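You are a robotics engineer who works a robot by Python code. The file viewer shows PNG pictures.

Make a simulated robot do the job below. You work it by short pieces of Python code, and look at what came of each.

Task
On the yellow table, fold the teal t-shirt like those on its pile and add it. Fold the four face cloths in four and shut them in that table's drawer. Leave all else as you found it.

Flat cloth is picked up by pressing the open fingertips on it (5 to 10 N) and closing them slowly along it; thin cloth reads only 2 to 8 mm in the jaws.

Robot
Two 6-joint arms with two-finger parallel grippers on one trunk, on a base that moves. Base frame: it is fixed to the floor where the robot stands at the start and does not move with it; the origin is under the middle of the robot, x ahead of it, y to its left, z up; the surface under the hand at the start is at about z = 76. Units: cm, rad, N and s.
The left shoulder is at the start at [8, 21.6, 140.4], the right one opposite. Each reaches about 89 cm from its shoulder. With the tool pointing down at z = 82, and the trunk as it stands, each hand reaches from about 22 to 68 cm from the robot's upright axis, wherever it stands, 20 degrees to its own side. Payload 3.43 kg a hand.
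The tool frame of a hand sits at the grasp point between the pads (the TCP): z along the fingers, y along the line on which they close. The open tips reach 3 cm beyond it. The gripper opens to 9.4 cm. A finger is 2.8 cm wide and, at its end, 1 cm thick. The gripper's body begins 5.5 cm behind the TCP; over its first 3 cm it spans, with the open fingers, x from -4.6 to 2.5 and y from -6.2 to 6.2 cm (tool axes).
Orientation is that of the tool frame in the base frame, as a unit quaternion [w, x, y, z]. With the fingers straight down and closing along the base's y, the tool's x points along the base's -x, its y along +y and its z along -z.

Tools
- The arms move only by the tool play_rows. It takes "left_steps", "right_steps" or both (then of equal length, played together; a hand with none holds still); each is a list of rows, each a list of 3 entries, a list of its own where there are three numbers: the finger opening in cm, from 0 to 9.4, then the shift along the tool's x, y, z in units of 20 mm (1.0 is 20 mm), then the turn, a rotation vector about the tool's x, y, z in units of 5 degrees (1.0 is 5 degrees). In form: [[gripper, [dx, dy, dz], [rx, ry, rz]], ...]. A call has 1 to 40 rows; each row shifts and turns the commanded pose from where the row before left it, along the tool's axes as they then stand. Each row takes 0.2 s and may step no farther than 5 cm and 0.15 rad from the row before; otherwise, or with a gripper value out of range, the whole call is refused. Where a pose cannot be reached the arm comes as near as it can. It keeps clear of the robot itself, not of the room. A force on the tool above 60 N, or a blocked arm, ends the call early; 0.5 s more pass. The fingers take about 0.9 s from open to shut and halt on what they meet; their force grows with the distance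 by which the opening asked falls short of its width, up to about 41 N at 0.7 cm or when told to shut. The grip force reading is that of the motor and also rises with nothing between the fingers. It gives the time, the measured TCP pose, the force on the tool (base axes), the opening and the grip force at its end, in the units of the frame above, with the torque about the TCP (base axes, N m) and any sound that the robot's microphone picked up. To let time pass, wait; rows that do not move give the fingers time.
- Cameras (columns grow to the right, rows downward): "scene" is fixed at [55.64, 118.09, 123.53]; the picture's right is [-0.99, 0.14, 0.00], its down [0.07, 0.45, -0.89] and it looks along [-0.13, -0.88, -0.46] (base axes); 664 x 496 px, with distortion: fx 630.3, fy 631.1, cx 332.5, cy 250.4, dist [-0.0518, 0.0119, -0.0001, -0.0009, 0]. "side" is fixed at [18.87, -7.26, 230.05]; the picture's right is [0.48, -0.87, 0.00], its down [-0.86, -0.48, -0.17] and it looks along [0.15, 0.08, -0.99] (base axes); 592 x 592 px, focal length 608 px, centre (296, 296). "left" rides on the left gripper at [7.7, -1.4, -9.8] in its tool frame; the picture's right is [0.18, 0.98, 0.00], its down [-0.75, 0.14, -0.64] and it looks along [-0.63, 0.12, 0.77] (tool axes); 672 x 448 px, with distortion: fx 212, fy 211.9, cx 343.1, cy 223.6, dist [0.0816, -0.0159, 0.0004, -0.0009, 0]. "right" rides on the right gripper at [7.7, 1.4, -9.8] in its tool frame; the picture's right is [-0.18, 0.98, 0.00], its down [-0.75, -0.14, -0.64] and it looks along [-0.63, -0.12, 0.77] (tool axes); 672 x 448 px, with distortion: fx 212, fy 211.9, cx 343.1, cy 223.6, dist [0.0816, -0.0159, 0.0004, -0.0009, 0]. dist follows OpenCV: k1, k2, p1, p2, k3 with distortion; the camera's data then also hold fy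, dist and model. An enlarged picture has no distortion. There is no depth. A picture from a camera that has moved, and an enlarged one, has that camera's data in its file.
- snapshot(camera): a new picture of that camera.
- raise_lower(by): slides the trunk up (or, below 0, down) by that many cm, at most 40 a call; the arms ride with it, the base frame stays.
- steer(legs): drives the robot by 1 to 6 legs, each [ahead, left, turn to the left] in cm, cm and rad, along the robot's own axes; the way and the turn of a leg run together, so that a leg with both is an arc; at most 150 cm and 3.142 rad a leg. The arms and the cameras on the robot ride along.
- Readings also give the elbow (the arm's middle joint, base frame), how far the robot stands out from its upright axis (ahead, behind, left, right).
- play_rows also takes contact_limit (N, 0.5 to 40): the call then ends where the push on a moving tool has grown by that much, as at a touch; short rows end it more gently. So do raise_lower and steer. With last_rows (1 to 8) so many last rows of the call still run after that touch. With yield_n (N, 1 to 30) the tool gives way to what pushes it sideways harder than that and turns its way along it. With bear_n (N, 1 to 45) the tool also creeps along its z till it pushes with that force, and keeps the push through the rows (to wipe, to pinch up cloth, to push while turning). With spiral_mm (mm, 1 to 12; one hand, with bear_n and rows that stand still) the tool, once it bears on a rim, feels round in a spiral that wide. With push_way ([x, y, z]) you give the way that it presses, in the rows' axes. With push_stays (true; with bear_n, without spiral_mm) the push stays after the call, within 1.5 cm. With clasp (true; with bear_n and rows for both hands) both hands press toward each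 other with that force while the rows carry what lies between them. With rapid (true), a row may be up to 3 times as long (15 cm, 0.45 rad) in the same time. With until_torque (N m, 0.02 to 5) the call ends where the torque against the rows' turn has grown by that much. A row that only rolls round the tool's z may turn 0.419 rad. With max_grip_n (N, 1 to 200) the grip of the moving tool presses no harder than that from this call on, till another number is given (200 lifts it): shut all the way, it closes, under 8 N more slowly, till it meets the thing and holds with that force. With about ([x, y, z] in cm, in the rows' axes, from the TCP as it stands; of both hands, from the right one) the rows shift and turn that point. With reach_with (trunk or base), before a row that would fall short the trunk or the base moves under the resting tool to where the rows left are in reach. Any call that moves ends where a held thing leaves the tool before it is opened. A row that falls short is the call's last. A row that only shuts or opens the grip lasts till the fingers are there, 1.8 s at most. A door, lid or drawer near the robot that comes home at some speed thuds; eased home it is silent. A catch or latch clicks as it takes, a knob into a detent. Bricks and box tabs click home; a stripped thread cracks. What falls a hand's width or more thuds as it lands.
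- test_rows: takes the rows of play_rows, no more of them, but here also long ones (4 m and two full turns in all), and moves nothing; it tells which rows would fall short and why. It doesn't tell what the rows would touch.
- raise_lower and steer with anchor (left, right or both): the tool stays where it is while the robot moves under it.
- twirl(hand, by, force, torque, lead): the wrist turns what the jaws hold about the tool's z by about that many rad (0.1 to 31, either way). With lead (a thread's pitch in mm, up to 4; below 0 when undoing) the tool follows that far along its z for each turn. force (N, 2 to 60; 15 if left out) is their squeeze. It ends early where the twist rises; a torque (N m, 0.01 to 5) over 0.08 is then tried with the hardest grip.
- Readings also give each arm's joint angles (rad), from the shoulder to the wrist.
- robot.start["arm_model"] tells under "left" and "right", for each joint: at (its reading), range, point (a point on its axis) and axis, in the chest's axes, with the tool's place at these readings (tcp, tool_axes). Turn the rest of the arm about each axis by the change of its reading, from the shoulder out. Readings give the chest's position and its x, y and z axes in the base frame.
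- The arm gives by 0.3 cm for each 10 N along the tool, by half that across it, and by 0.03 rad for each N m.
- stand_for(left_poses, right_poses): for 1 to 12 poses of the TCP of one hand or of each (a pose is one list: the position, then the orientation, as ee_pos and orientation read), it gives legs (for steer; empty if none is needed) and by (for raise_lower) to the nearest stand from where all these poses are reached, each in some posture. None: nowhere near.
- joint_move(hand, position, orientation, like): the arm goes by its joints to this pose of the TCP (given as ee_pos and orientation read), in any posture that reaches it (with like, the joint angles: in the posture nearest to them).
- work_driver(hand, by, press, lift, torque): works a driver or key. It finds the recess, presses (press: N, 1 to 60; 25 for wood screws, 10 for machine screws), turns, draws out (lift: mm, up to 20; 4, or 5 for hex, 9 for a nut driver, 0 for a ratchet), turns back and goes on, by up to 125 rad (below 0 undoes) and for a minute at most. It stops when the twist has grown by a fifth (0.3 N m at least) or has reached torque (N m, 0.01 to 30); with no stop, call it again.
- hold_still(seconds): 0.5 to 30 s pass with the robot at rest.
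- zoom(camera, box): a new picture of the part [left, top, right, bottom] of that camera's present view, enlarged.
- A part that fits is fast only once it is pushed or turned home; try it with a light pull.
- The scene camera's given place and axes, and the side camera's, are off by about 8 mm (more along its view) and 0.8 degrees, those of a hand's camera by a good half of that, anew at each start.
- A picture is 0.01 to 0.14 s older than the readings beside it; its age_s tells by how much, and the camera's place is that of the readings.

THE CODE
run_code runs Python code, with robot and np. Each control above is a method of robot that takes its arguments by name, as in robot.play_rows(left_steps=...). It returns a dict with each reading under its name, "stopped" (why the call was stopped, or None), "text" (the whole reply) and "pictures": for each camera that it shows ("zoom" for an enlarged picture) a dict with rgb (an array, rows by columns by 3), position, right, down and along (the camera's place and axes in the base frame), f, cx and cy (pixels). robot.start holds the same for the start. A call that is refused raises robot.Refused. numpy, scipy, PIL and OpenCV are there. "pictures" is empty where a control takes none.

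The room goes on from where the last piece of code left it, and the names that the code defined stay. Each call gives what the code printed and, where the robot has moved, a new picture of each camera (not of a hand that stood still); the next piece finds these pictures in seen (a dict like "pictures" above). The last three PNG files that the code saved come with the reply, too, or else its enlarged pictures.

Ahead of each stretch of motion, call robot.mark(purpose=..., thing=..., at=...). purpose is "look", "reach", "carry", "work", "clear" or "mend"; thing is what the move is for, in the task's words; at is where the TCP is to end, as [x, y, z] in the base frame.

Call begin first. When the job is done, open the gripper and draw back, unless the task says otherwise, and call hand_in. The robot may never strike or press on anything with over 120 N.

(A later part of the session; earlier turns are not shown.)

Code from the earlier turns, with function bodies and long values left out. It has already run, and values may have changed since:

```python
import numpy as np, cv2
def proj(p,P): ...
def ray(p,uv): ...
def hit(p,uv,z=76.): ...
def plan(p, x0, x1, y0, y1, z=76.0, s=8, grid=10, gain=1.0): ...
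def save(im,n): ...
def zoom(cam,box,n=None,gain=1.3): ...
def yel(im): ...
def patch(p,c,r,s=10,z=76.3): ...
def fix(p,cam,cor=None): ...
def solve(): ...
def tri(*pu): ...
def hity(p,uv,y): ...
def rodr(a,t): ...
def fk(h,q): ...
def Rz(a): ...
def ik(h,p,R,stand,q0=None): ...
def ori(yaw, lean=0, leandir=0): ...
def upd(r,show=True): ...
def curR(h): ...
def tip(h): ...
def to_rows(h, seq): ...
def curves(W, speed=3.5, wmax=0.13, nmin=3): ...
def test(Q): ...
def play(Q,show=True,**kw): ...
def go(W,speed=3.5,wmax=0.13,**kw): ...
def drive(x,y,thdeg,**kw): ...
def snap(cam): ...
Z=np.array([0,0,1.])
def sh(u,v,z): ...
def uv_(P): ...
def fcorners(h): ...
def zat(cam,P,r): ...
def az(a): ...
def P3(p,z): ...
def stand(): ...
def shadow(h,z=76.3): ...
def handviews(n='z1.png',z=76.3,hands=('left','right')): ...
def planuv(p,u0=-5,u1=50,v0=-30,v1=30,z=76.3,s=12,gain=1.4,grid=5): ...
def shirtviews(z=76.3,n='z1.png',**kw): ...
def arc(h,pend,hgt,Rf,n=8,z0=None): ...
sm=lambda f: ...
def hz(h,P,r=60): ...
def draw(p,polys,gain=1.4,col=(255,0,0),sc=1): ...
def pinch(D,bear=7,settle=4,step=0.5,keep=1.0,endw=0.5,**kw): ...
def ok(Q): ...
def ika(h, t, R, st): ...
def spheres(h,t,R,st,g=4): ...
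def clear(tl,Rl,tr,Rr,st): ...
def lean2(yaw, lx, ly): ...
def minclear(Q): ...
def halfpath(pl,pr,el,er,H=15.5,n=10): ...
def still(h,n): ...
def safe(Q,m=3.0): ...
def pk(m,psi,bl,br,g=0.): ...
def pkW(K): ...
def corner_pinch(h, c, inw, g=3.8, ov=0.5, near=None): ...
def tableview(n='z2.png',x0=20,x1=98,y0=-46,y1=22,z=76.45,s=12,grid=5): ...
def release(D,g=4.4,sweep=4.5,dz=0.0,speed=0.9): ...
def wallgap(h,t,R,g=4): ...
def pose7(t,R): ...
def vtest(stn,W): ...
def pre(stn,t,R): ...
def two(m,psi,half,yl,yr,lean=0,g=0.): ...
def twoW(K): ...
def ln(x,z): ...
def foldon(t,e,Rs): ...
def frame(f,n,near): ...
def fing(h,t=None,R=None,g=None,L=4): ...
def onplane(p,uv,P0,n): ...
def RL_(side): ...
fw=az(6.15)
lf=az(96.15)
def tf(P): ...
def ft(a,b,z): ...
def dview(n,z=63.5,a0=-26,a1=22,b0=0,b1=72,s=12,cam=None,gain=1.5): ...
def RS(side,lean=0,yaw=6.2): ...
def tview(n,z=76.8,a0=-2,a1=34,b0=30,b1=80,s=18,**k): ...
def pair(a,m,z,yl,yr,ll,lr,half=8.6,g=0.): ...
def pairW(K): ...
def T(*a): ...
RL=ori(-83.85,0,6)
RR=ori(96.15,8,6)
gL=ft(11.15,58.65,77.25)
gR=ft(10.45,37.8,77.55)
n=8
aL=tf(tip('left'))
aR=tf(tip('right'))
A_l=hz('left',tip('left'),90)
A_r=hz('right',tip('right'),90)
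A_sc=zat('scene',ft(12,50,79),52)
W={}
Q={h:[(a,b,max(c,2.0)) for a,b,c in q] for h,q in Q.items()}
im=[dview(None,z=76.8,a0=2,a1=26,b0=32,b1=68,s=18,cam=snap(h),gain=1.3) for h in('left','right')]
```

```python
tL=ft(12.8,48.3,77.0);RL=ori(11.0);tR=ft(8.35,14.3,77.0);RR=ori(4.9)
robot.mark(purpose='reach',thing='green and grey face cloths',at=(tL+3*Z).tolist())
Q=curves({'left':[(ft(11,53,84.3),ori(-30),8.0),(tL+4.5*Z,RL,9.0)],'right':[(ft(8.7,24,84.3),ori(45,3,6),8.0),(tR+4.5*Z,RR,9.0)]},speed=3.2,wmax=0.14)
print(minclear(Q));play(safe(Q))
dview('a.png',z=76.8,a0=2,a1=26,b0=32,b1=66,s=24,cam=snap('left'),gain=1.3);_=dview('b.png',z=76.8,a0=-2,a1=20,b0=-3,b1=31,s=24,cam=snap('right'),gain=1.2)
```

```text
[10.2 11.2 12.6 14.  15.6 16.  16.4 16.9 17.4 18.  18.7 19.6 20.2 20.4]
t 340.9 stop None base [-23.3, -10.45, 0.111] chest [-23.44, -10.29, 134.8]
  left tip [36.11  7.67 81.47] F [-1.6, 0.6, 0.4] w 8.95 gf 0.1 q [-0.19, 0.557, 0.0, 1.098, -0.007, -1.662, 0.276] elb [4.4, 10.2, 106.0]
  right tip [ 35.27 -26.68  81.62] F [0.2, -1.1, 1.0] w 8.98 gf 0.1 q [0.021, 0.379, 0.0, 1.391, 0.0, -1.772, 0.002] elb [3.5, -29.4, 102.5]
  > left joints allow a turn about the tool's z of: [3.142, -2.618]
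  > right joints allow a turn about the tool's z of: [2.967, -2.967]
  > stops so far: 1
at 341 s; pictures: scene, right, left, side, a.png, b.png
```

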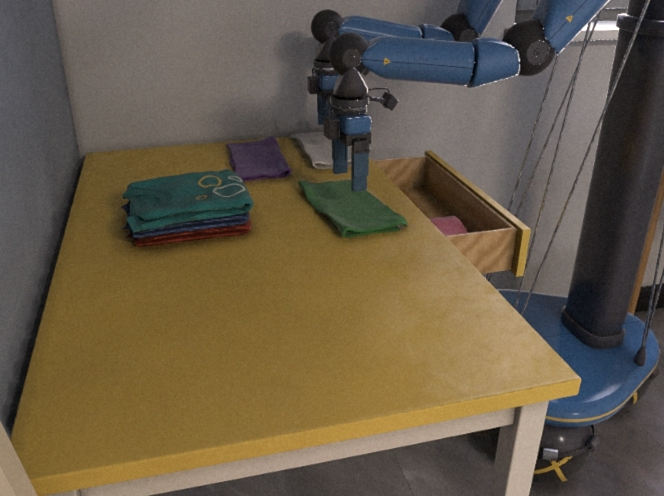

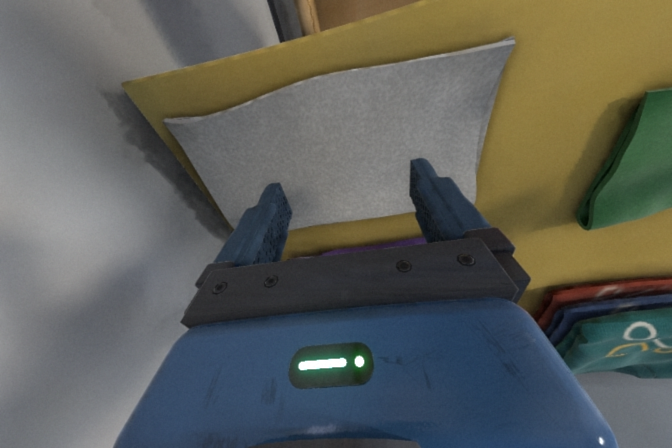

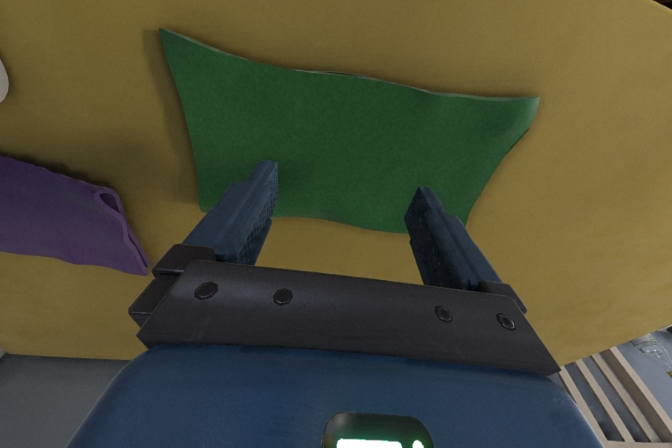

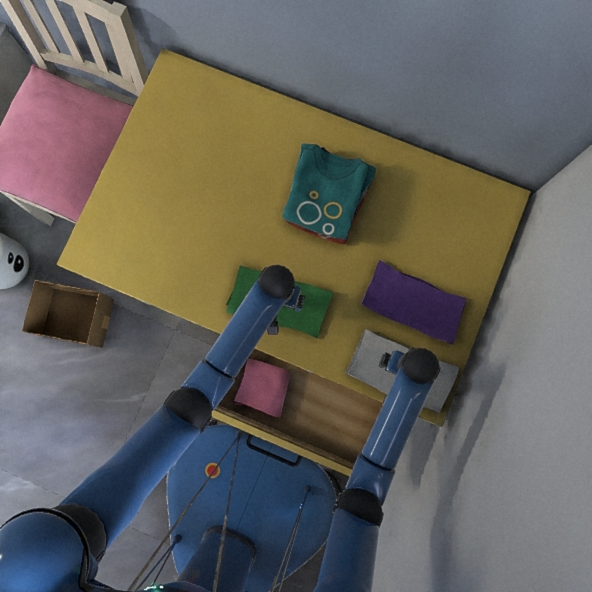

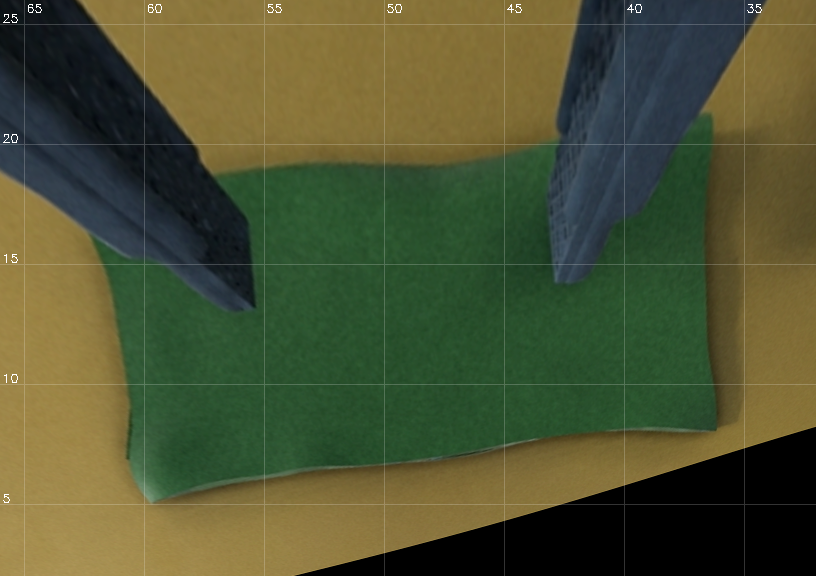

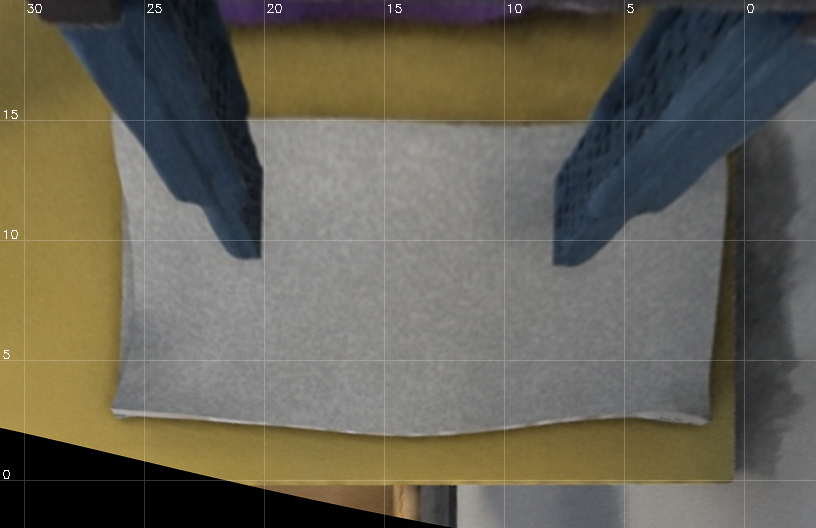

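```python
tR=ft(8.35,13.95,77.0)
robot.mark(purpose='reach',thing='green and grey face cloths',at=(tL+3*Z).tolist())
play(safe(curves({'left':[(tL,RL,9.0)],'right':[(tR,RR,9.0)]},speed=2.2)),show=False)
pinch({'left':np.zeros(3),'right':np.zeros(3)},bear=8,step=0.7)
save(np.hstack([hz('left',tL,130)['rgb'],hz('right',tR,130)['rgb']]),'c.png');save(zat('scene',ft(10,35,78),70)['rgb'],'b.png')
```

```text
t 347.5 stop None base [-23.3, -10.45, 0.111] chest [-23.63, -10.31, 134.8]
  left tip [36.24  7.74 76.7 ] F [0.3, -0.2, 8.2] w 0.95 gf 41.5 q [-0.185, 0.574, 0.0, 0.915, 0.002, -1.482, 0.271] elb [4.9, 10.2, 106.4]
  right tip [ 35.44 -26.94  76.69] F [1.9, -0.3, 7.6] w 1.3 gf 37.6 q [0.024, 0.382, 0.0, 1.227, -0.003, -1.609, -0.002] elb [3.7, -29.5, 102.6]
  > left joints allow a turn about the tool's z of: [3.142, -2.618]
  > right joints allow a turn about the tool's z of: [2.967, -2.967]
  > stops so far: 1
at 348 s; pictures: scene, right, left, side, c.png, b.png
```

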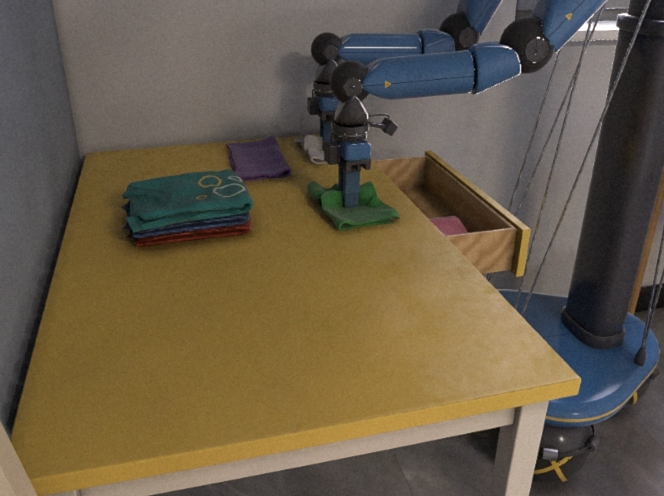

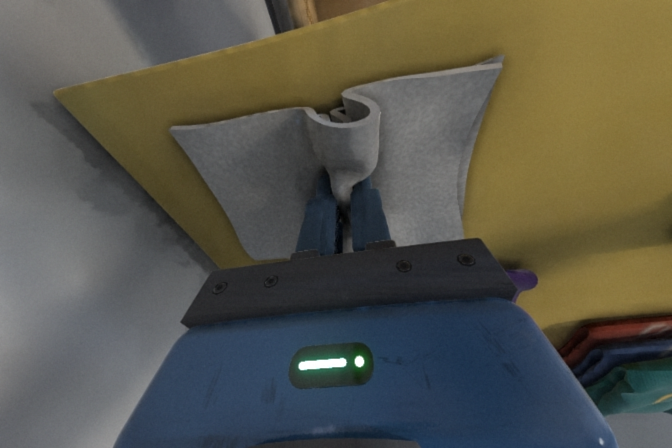

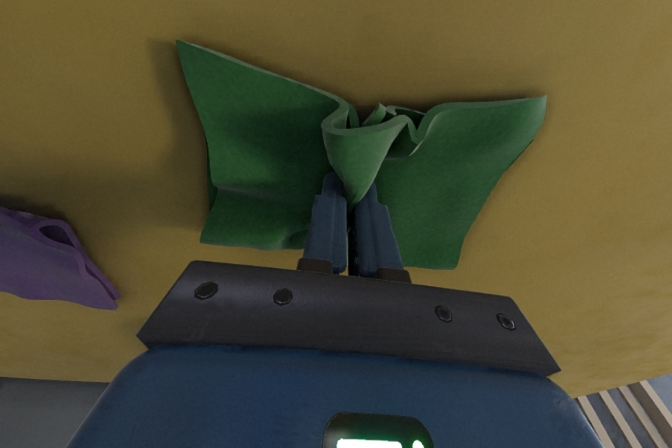

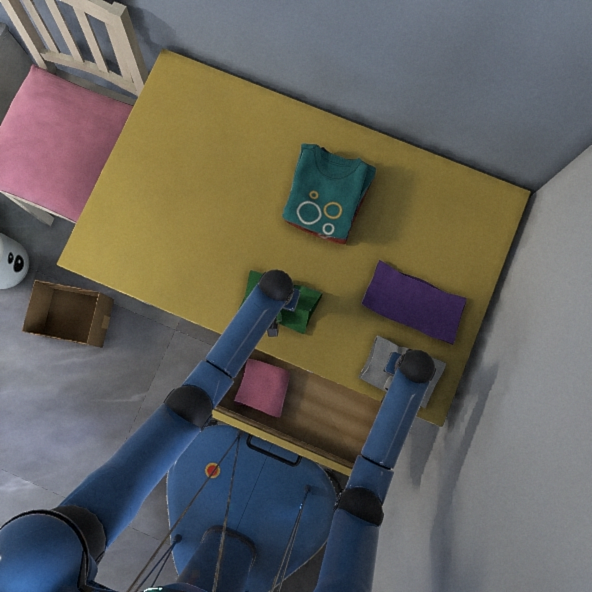

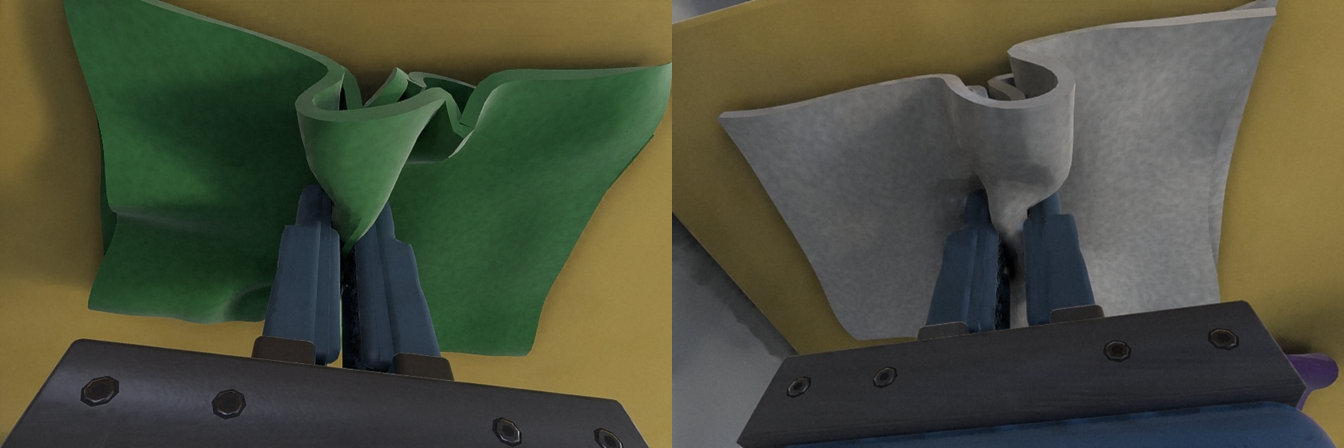

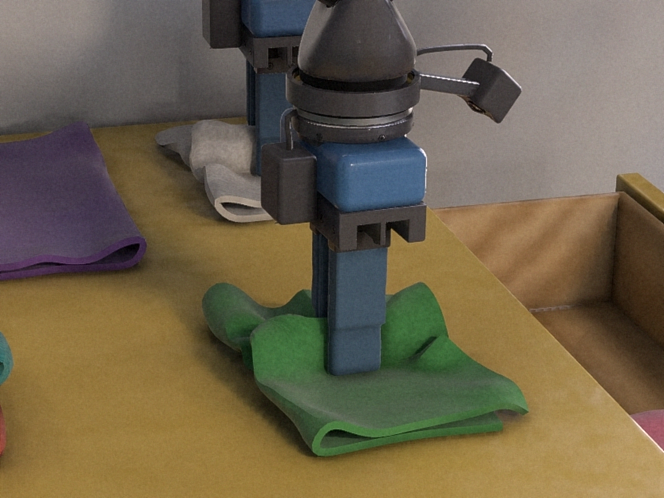

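```python
WL=[(ft(12.6,48.5,83),ori(10.5,1,6),0.),(ft(11,49.5,87.3),RS(0,3,9),0.),(ft(8.5,50.5,88),RS(0,4,7.5),0.),(ft(6.5,51.5,88),RS(0,4,6.2),0.)]
WR=[(ft(8.3,14.3,83),ori(5.2,2,6),0.),(ft(5,18,87.5),RS(3,6,5.8),0.),(ft(-4.8,26,87.3),RS(8,10),0.),(ft(-8.6,31.5,81.5),RS(12,4),0.)]
robot.mark(purpose='carry',thing='grey face cloth',at=(WR[-1][0]+3*Z).tolist())
Q=curves({'left':WL,'right':WR},speed=2.4);print(minclear(Q));play(safe(Q))
save(np.hstack([hz('left',tip('left')-4*Z,130)['rgb'],hz('right',tip('right')-4*Z,130)['rgb']]),'c.png');save(zat('scene',tip('left')-3*Z,55)['rgb'],'a.png');save(zat('scene',tip('right')-3*Z,50)['rgb'],'b.png')
```

```text
[20.8 20.8 20.7 20.6 20.1 19.4 18.7 18.1 17.7 17.2 16.4 15.7 15.  14.4
 14.1 14.1 14.1]
t 351.4 stop None base [-23.3, -10.45, 0.111] chest [-23.44, -10.28, 134.8]
  left tip [29.51 10.32 87.52] F [0.5, 0.2, -0.3] w 0.9 gf 40.8 q [-0.147, 0.33, 0.0, 1.649, -0.007, -1.918, 0.141] elb [-2.6, 11.4, 101.7]
  right tip [ 16.62 -11.25  81.15] F [1.2, -1.0, 0.4] w 1.03 gf 34.4 q [-0.361, -0.077, 0.0, 1.943, 0.175, -1.731, 0.412] elb [-12.4, -30.5, 98.4]
  > left joints allow a turn about the tool's z of: [3.142, -2.793]
  > right joints allow a turn about the tool's z of: [2.443, -3.316]
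  > stops so far: 1
at 352 s; pictures: scene, right, left, side, c.png, a.png, b.png
```

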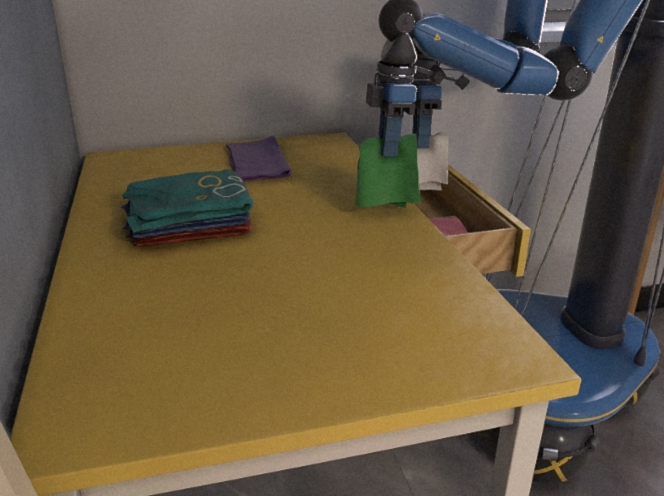

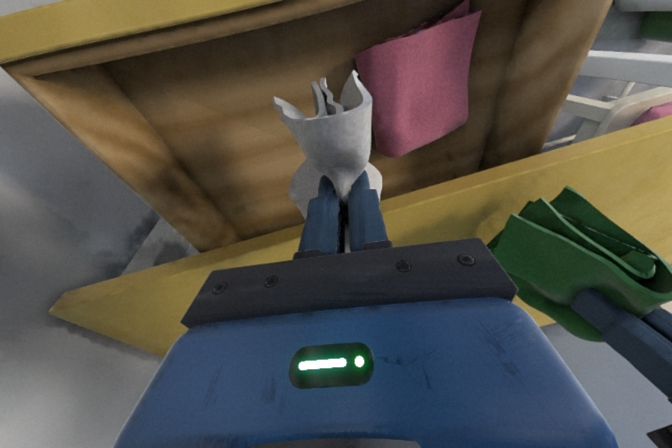

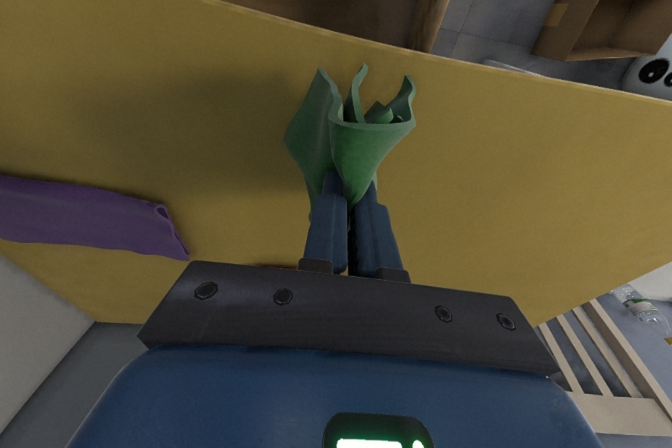

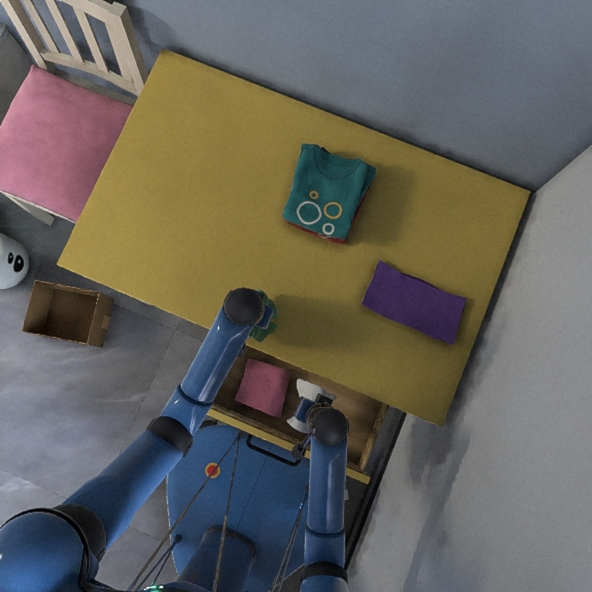

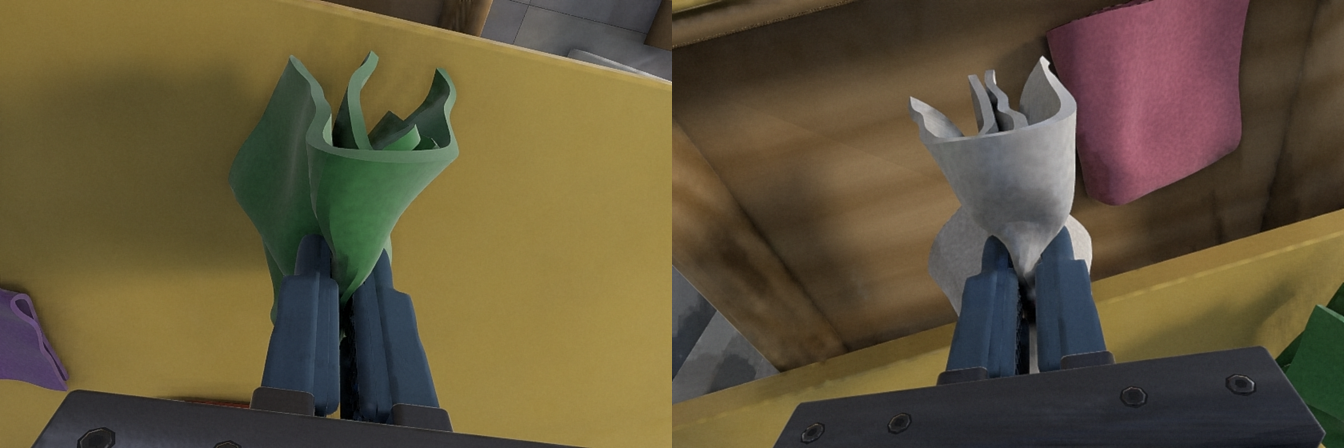

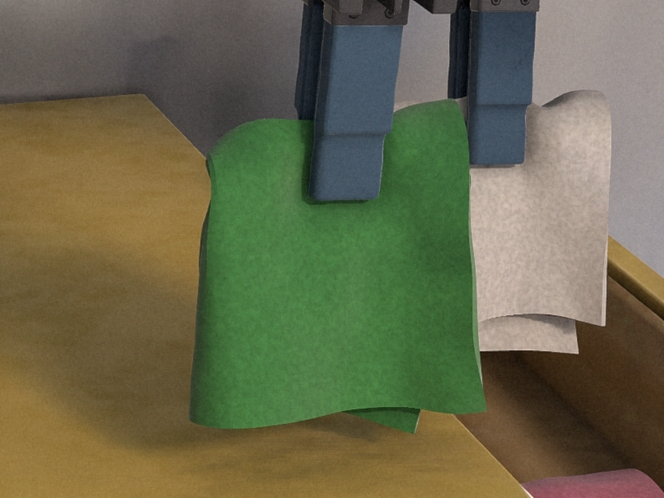

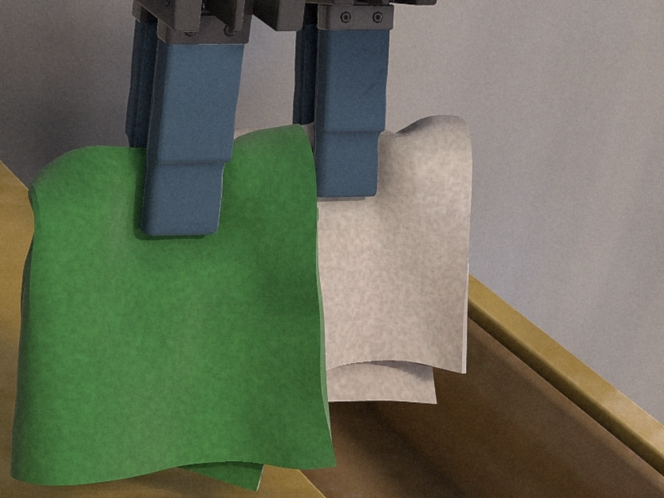

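```python
pl=hz('left',tip('left')-4*Z,130);pr=hz('right',tip('right')-4*Z,130);pc=zat('scene',tip('left')-3*Z,55);pc2=zat('scene',tip('right')-3*Z,50)
pg=hz('right',tip('left')-5*Z,85);save(np.clip(pg['rgb']*2.0,0,255).astype(np.uint8),'a.png')
ps=snap('right')
print('green tip',tf(tip('left')))
print('outer left',T((pl,(440,69)),(pc,(486,410))),'inner left',T((pl,(390,112)),(pc,(416,431))))
print('outer right',T((pl,(292,55)),(ps,(514,215))),'inner right',T((pl,(372,51)),(ps,(541,199))))
print('grey tip',tf(tip('right')))
print('outer left',T((pr,(372,58)),(pc2,(464,372))),'inner left',T((pr,(319,71)),(pc2,(436,403))),'inner right',T((pr,(300,76)),(pc2,(436,403))))
save(np.clip(hz('left',tip('left')-4*Z-5*fw,45)['rgb']*1.6,0,255).astype(np.uint8),'b.png')
```

```text
green tip [ 6.47 51.62 87.52]
outer left (array([ 0.85, 55.38, 78.4 ]), array([0.05, 0.05])) inner left (array([ 3.28, 53.84, 77.09]), array([0.05, 0.05]))
outer right (array([ 1.25, 48.78, 80.25]), array([0.1, 0.1])) inner right (array([ 0.65, 52.01, 79.6 ]), array([0.02, 0.02]))
grey tip [-8.65 31.56 81.15]
outer left (array([-13.86,  35.33,  73.24]), array([0.05, 0.05])) inner left (array([-13.59,  33.06,  70.9 ]), array([0.03, 0.03])) inner right (array([-13.76,  32.17,  70.59]), array([0.26, 0.26]))
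at 353 s; pictures: a.png, b.png
```

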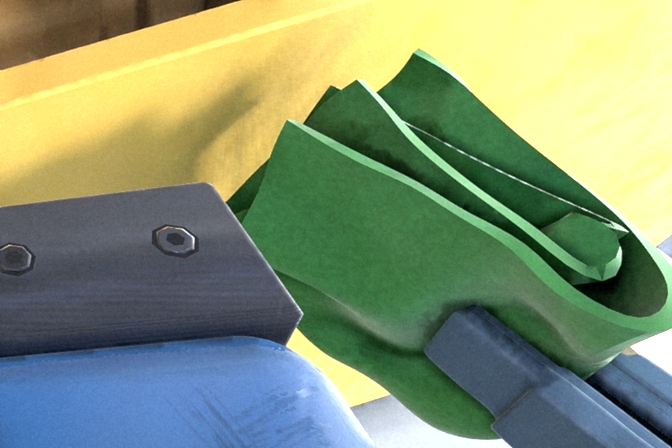

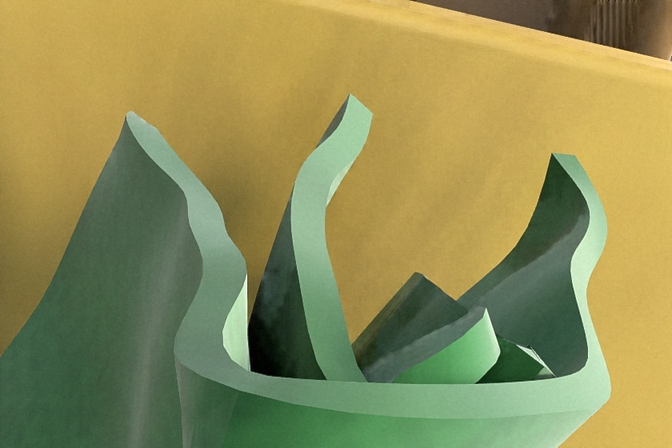

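```python
W=[(ft(-8.9,33.0,76.5),RS(14,2),0.),(ft(-8.9,32.9,74.0),RS(17,0),0.),(ft(-8.9,30.4,72.4),RS(21,0),0.),(ft(-8.9,27.1,70.4),RS(24,0),0.)]
robot.mark(purpose='carry',thing='grey face cloth',at=(ft(-8.9,24.3,66.7)-3*RS(25)[:,2]).tolist())
Q=curves({'right':W},speed=2.0);print(minclear(Q));play(safe(Q))
t=tip('right');pr=hz('right',t-3*Z+2*lf,130);save(np.clip(pr['rgb']*1.4,0,255).astype(np.uint8),'c.png');_=dview('a.png',z=64.8,a1=4,b0=10,b1=52,s=20)
```

```text
[14.2 14.4 15.  16.1 17.3 18.7 20.5 22.1 23.2 23.6]
t 355.3 stop None base [-23.3, -10.45, 0.111] chest [-23.45, -10.29, 134.8]
  left tip [29.53 10.3  87.52] F [0.5, 0.2, -0.3] w 0.9 gf 40.8 q [-0.147, 0.332, 0.0, 1.649, -0.007, -1.916, 0.141] elb [-2.6, 11.4, 101.7]
  right tip [ 16.93 -15.8   70.4 ] F [1.1, -1.9, 1.3] w 0.99 gf 33.3 q [-0.068, -0.094, 0.0, 1.576, 0.422, -1.459, 0.019] elb [-13.0, -30.8, 98.4]
  > right joints allow a turn about the tool's z of: [2.967, -2.967]
  > stops so far: 1
at 355 s; pictures: scene, right, side, c.png, a.png
```

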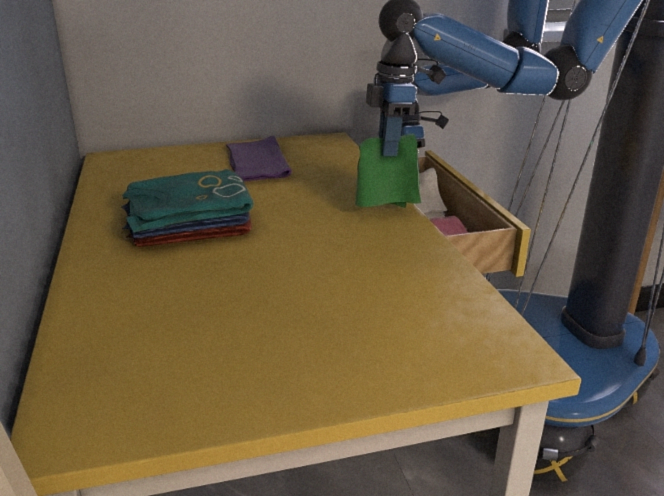

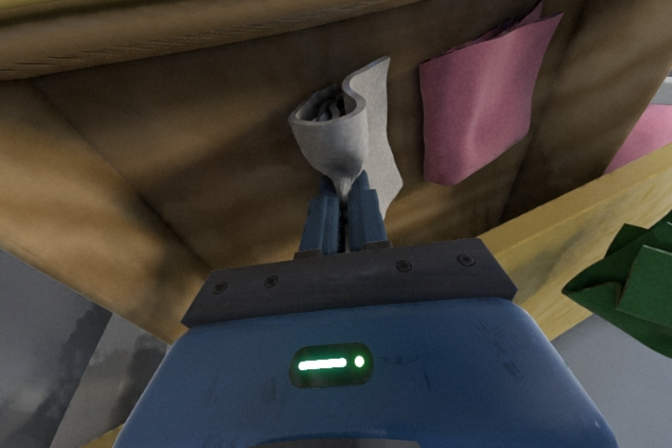

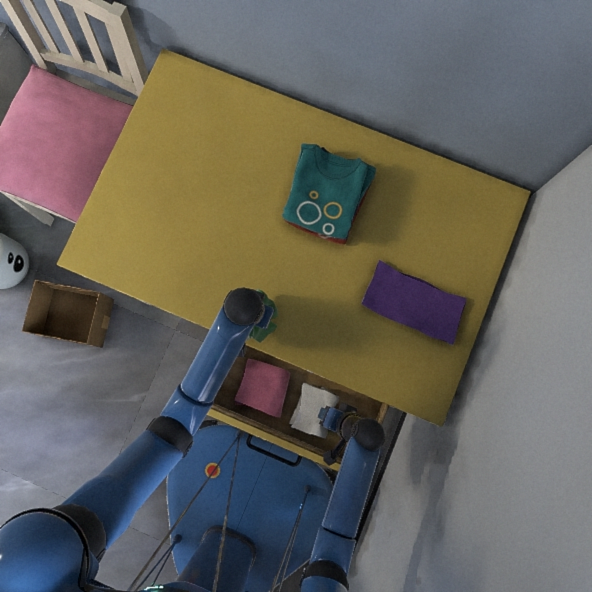

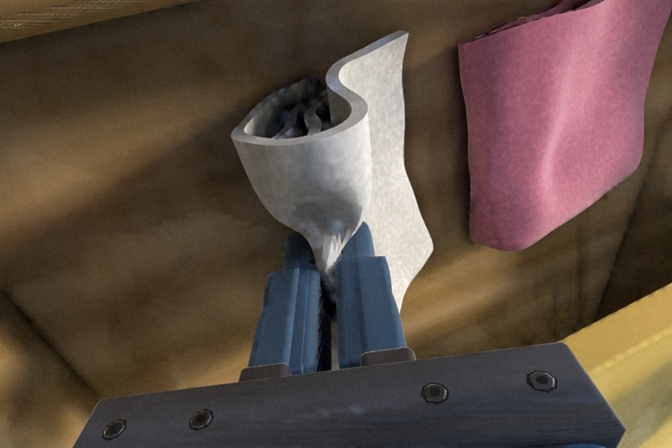

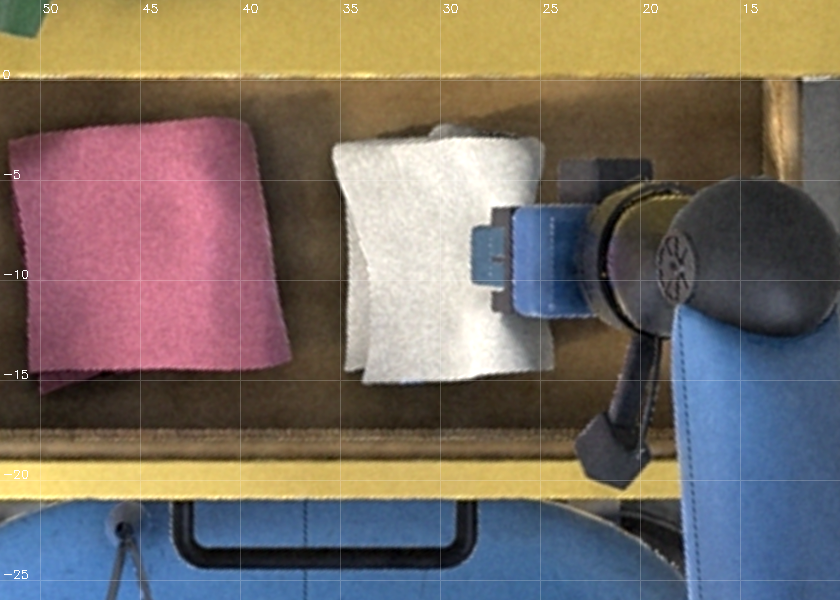

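```python
print(tf(hit(pr,(310,78),64.3)),tf(hit(pr,(407,32),65.8)))
Re=RS(13,0);e=ft(-8.9,21.8,66.9)
Q=curves({'right':[(ft(-8.9,23.8,69.0),RS(19,0),0.),(e,Re,0.)]},speed=1.4);play(safe(Q))
t=tip('right');pr=hz('right',t-1*Z+4*lf,130);save(np.clip(pr['rgb']*1.4,0,255).astype(np.uint8),'c.png');_=dview('a.png',z=64.8,a1=4,b0=10,b1=52,s=20)
```

```text
[-14.23  30.08  64.3 ] [-15.12  34.29  65.8 ]
t 357.0 stop None base [-23.3, -10.45, 0.111] chest [-23.45, -10.29, 134.8]
  left tip [29.53 10.31 87.52] F [0.5, 0.2, -0.4] w 0.9 gf 41.2 q [-0.147, 0.332, 0.0, 1.649, -0.007, -1.916, 0.141] elb [-2.6, 11.4, 101.7]
  right tip [ 17.47 -20.89  66.93] F [0.3, -0.5, 2.0] w 0.99 gf 32.2 q [-0.042, -0.079, 0.0, 1.496, 0.23, -1.412, 0.003] elb [-12.4, -30.7, 98.4]
  > right joints allow a turn about the tool's z of: [2.967, -2.967]
  > stops so far: 1
at 357 s; pictures: scene, right, side, c.png, a.png
```

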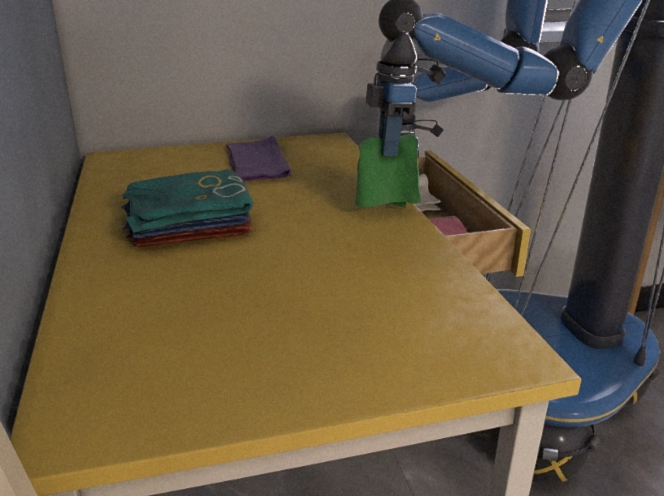

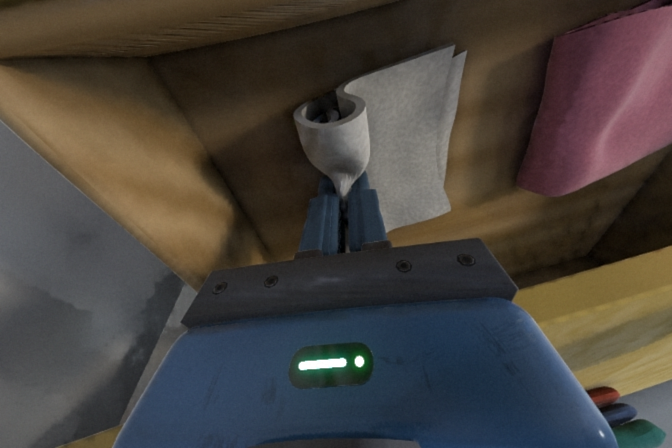

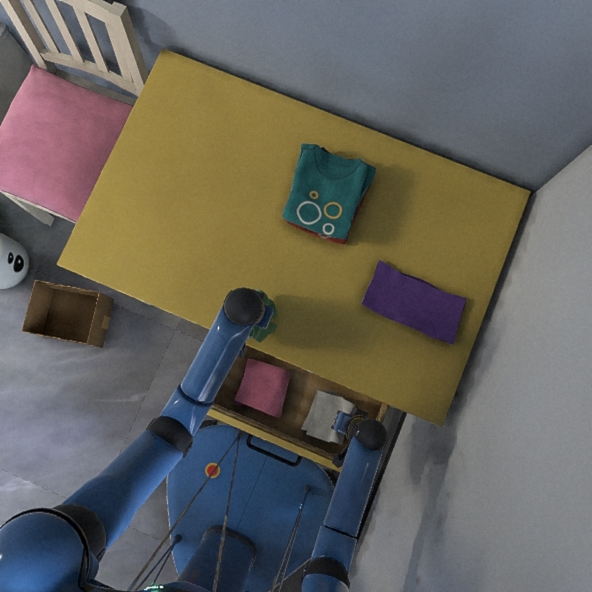

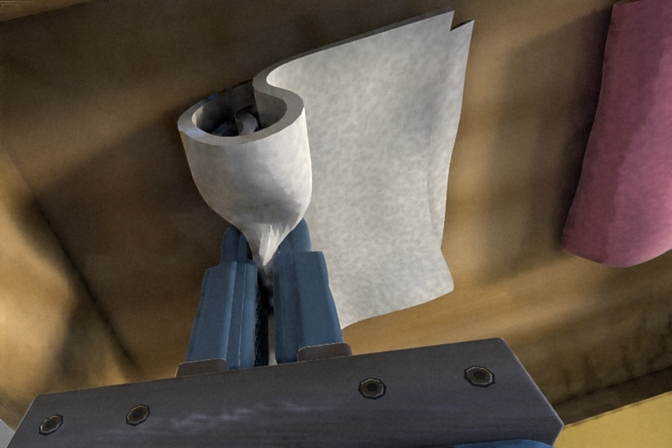

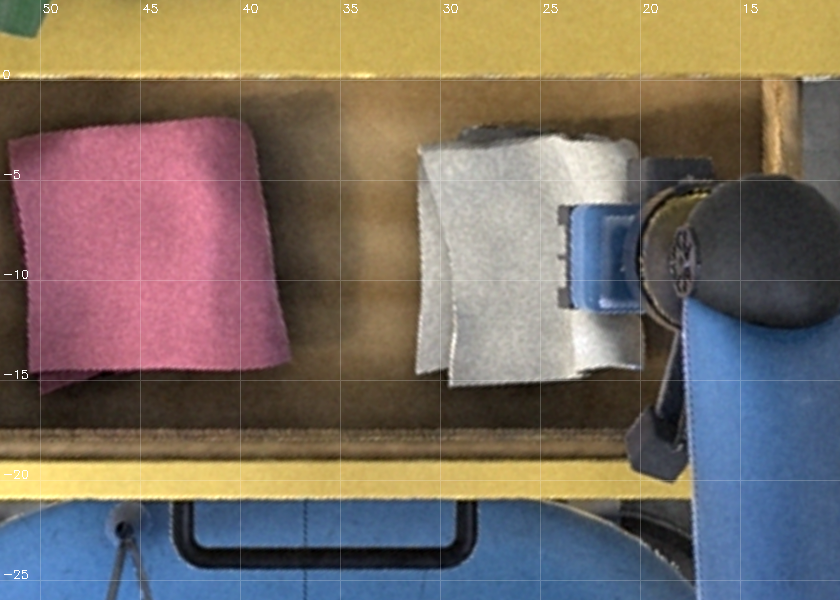

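```python
e=tip('right');Re=curR('right')
robot.mark(purpose='clear',thing='grey face cloth',at=ft(-8.9,19,78).tolist())
Q=curves({'right':[(e-1.3*lf+0.5*Z,RS(13,0),3.8),(e-2.8*lf+2.8*Z,RS(12,0),4.2),(e-3.3*lf+8*Z,RS(8,0),4.6)]},speed=1.5)
Q={'right':[(e-0.3*lf,Re,2.6)]+[(a,b,max(c,2.8)) for a,b,c in Q['right']]}
play(safe(Q),show=False)
g1=hz('right',ft(-9,25,65),130);save(np.clip(g1['rgb']*1.3,0,255).astype(np.uint8),'b.png')
Rp=ori(4.8,6,4.8)
WR=[(ft(-6,18,82),RS(3,5),5.6),(ft(8,17.5,91),RS(0,10),7.6),(ft(25.6,17.2,97.5),Rp,9.0)]
WL=[(ft(2,49,87.6),RS(-3,6),0.),(ft(-6,42.5,86.5),RS(-8,8),0.),(ft(-9,37.2,80),RS(-14,3),0.)]
robot.mark(purpose='carry',thing='green face cloth',at=(ft(-9,48,69.2)-3*RS(-22)[:,2]).tolist())
WL2=[(ft(-9,36.9,76.4),RS(-17,1),0.),(ft(-9,39.4,74.7),RS(-21,0),0.),(ft(-9,42.7,72.6),RS(-24,0),0.)]
Q=curves({'left':WL+WL2,'right':WR+[WR[-1]]*3},speed=3.0);print(minclear(Q));safe(Q)
play(safe(curves({'left':WL,'right':WR},speed=3.2)))
save(np.clip(hz('left',tip('left')-5*Z,140)['rgb']*1.4,0,255).astype(np.uint8),'c.png');_=dview('a.png',z=65.8,a1=4,b0=10,b1=60,s=18)
```

```text
[25.8 23.7 21.1 18.9 17.  15.7 15.3 15.9 16.5 17.3 17.3 17.5 18.6 19.5
 20.9 22.6 25.6 30.2 32.7 33.8]
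t 362.9 stop None base [-23.31, -10.45, 0.111] chest [-23.44, -10.29, 134.8]
  left tip [15.65 -5.65 79.91] F [-0.1, 1.1, 0.9] w 0.86 gf 38.7 q [-0.475, -0.044, 0.0, 1.864, 0.192, -1.653, 0.51] elb [-15.9, 11.3, 98.4]
  right tip [ 52.28 -21.79  97.37] F [-0.1, -0.7, -0.1] w 8.98 gf 0.1 q [-0.031, 0.963, 0.0, 0.836, -0.005, -1.695, 0.054] elb [18.4, -26.4, 117.2]
  > left joints allow a turn about the tool's z of: [3.491, -2.443]
  > right joints allow a turn about the tool's z of: [2.967, -2.967]
  > stops so far: 1
at 363 s; pictures: scene, right, left, side, b.png, c.png, a.png
```

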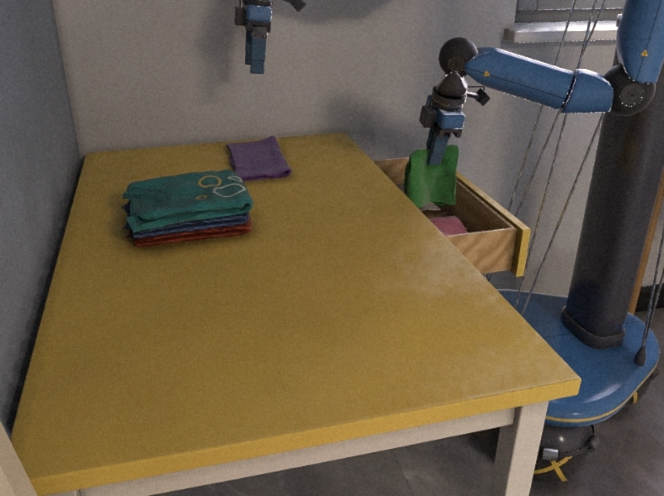

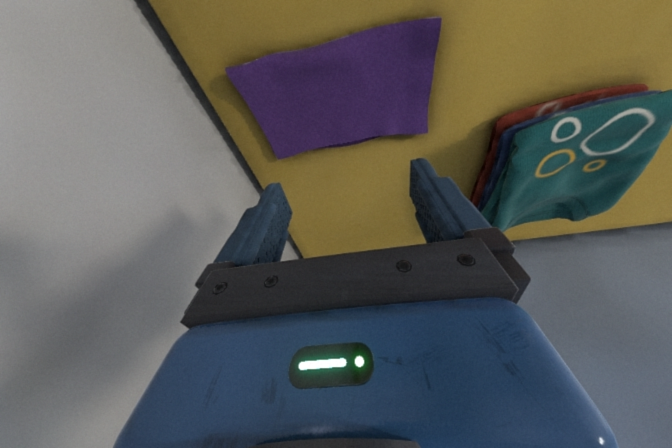

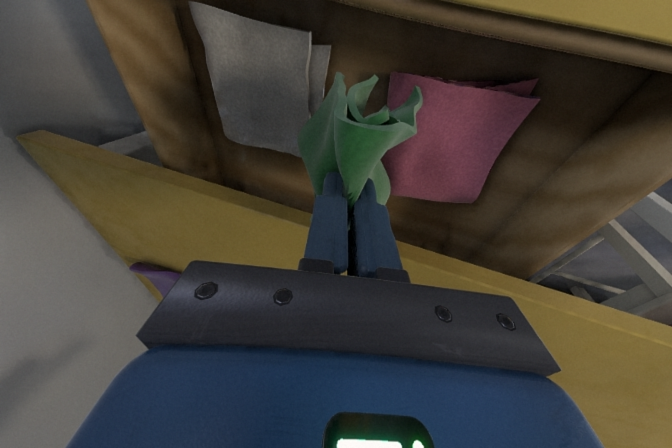

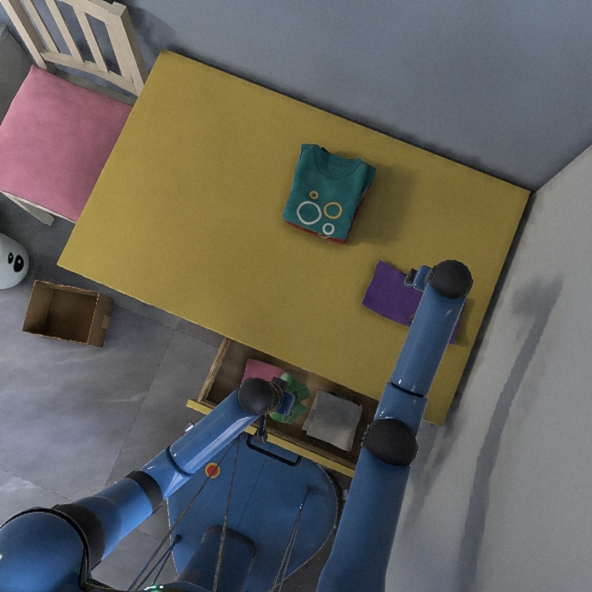

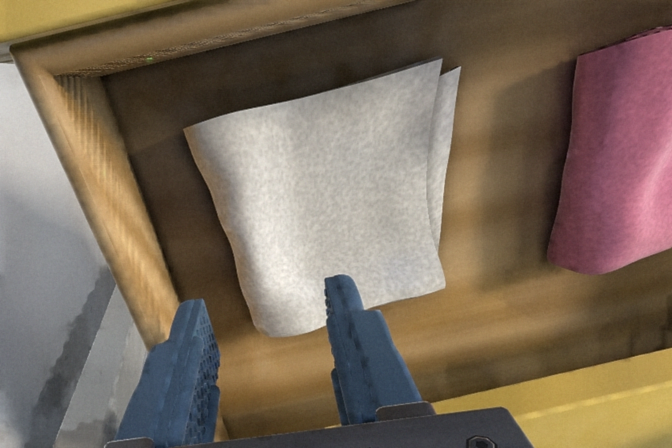

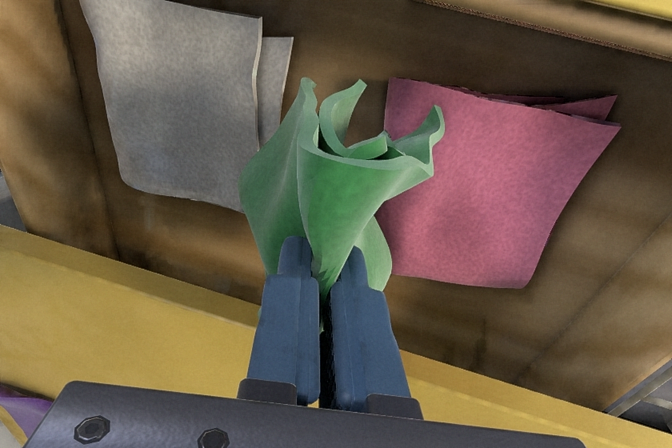

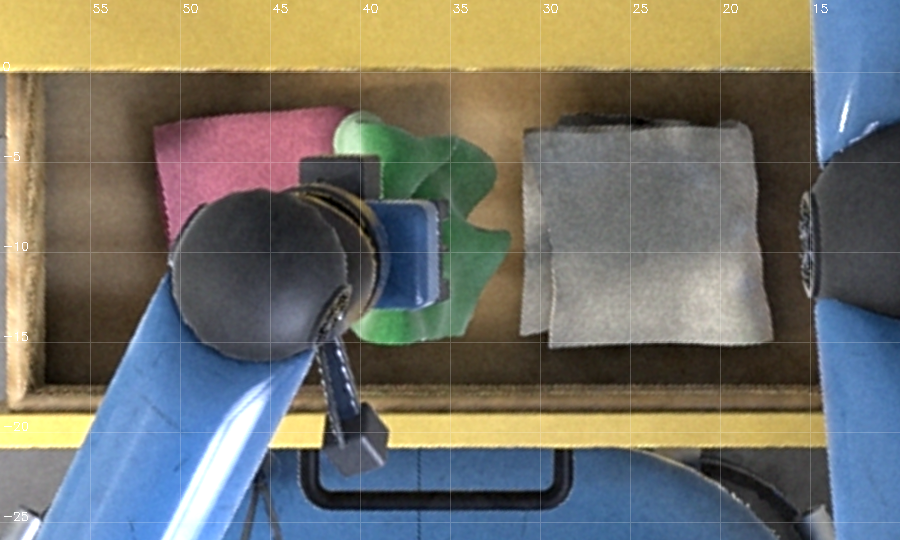

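```python
W=[(ft(-9,37.8,76.6),RS(-17,1),0.),(ft(-9,40.2,75.0),RS(-21,0),0.),(ft(-9,44.0,72.8),RS(-24,0),0.),(ft(-9,46.8,70.8),RS(-24,0),0.)]
play(safe(curves({'left':W},speed=1.8)))
pl=hz('left',tip('left')-2*Z-3*lf,140);save(np.clip(pl['rgb']*1.5,0,255).astype(np.uint8),'c.png');_=dview('a.png',z=67,a1=4,b0=26,b1=62,s=22);save(zat('scene',tip('left')-2*Z,50)['rgb'],'b.png')
```

```text
t 367.0 stop None base [-23.3, -10.45, 0.111] chest [-23.44, -10.29, 134.8]
  left tip [14.65  3.89 70.87] F [-0.6, -1.8, 0.2] w 0.84 gf 37.7 q [-0.065, -0.098, 0.0, 1.595, 0.417, -1.482, 0.028] elb [-17.7, 12.0, 98.4]
  right tip [ 52.28 -21.77  97.4 ] F [-0.1, -0.5, -0.6] w 8.98 gf 0.1 q [-0.033, 0.962, 0.0, 0.84, -0.005, -1.696, 0.054] elb [18.3, -26.4, 117.1]
  > left joints allow a turn about the tool's z of: [2.967, -2.967]
  > stops so far: 1
at 367 s; pictures: scene, left, side, c.png, a.png, b.png
```

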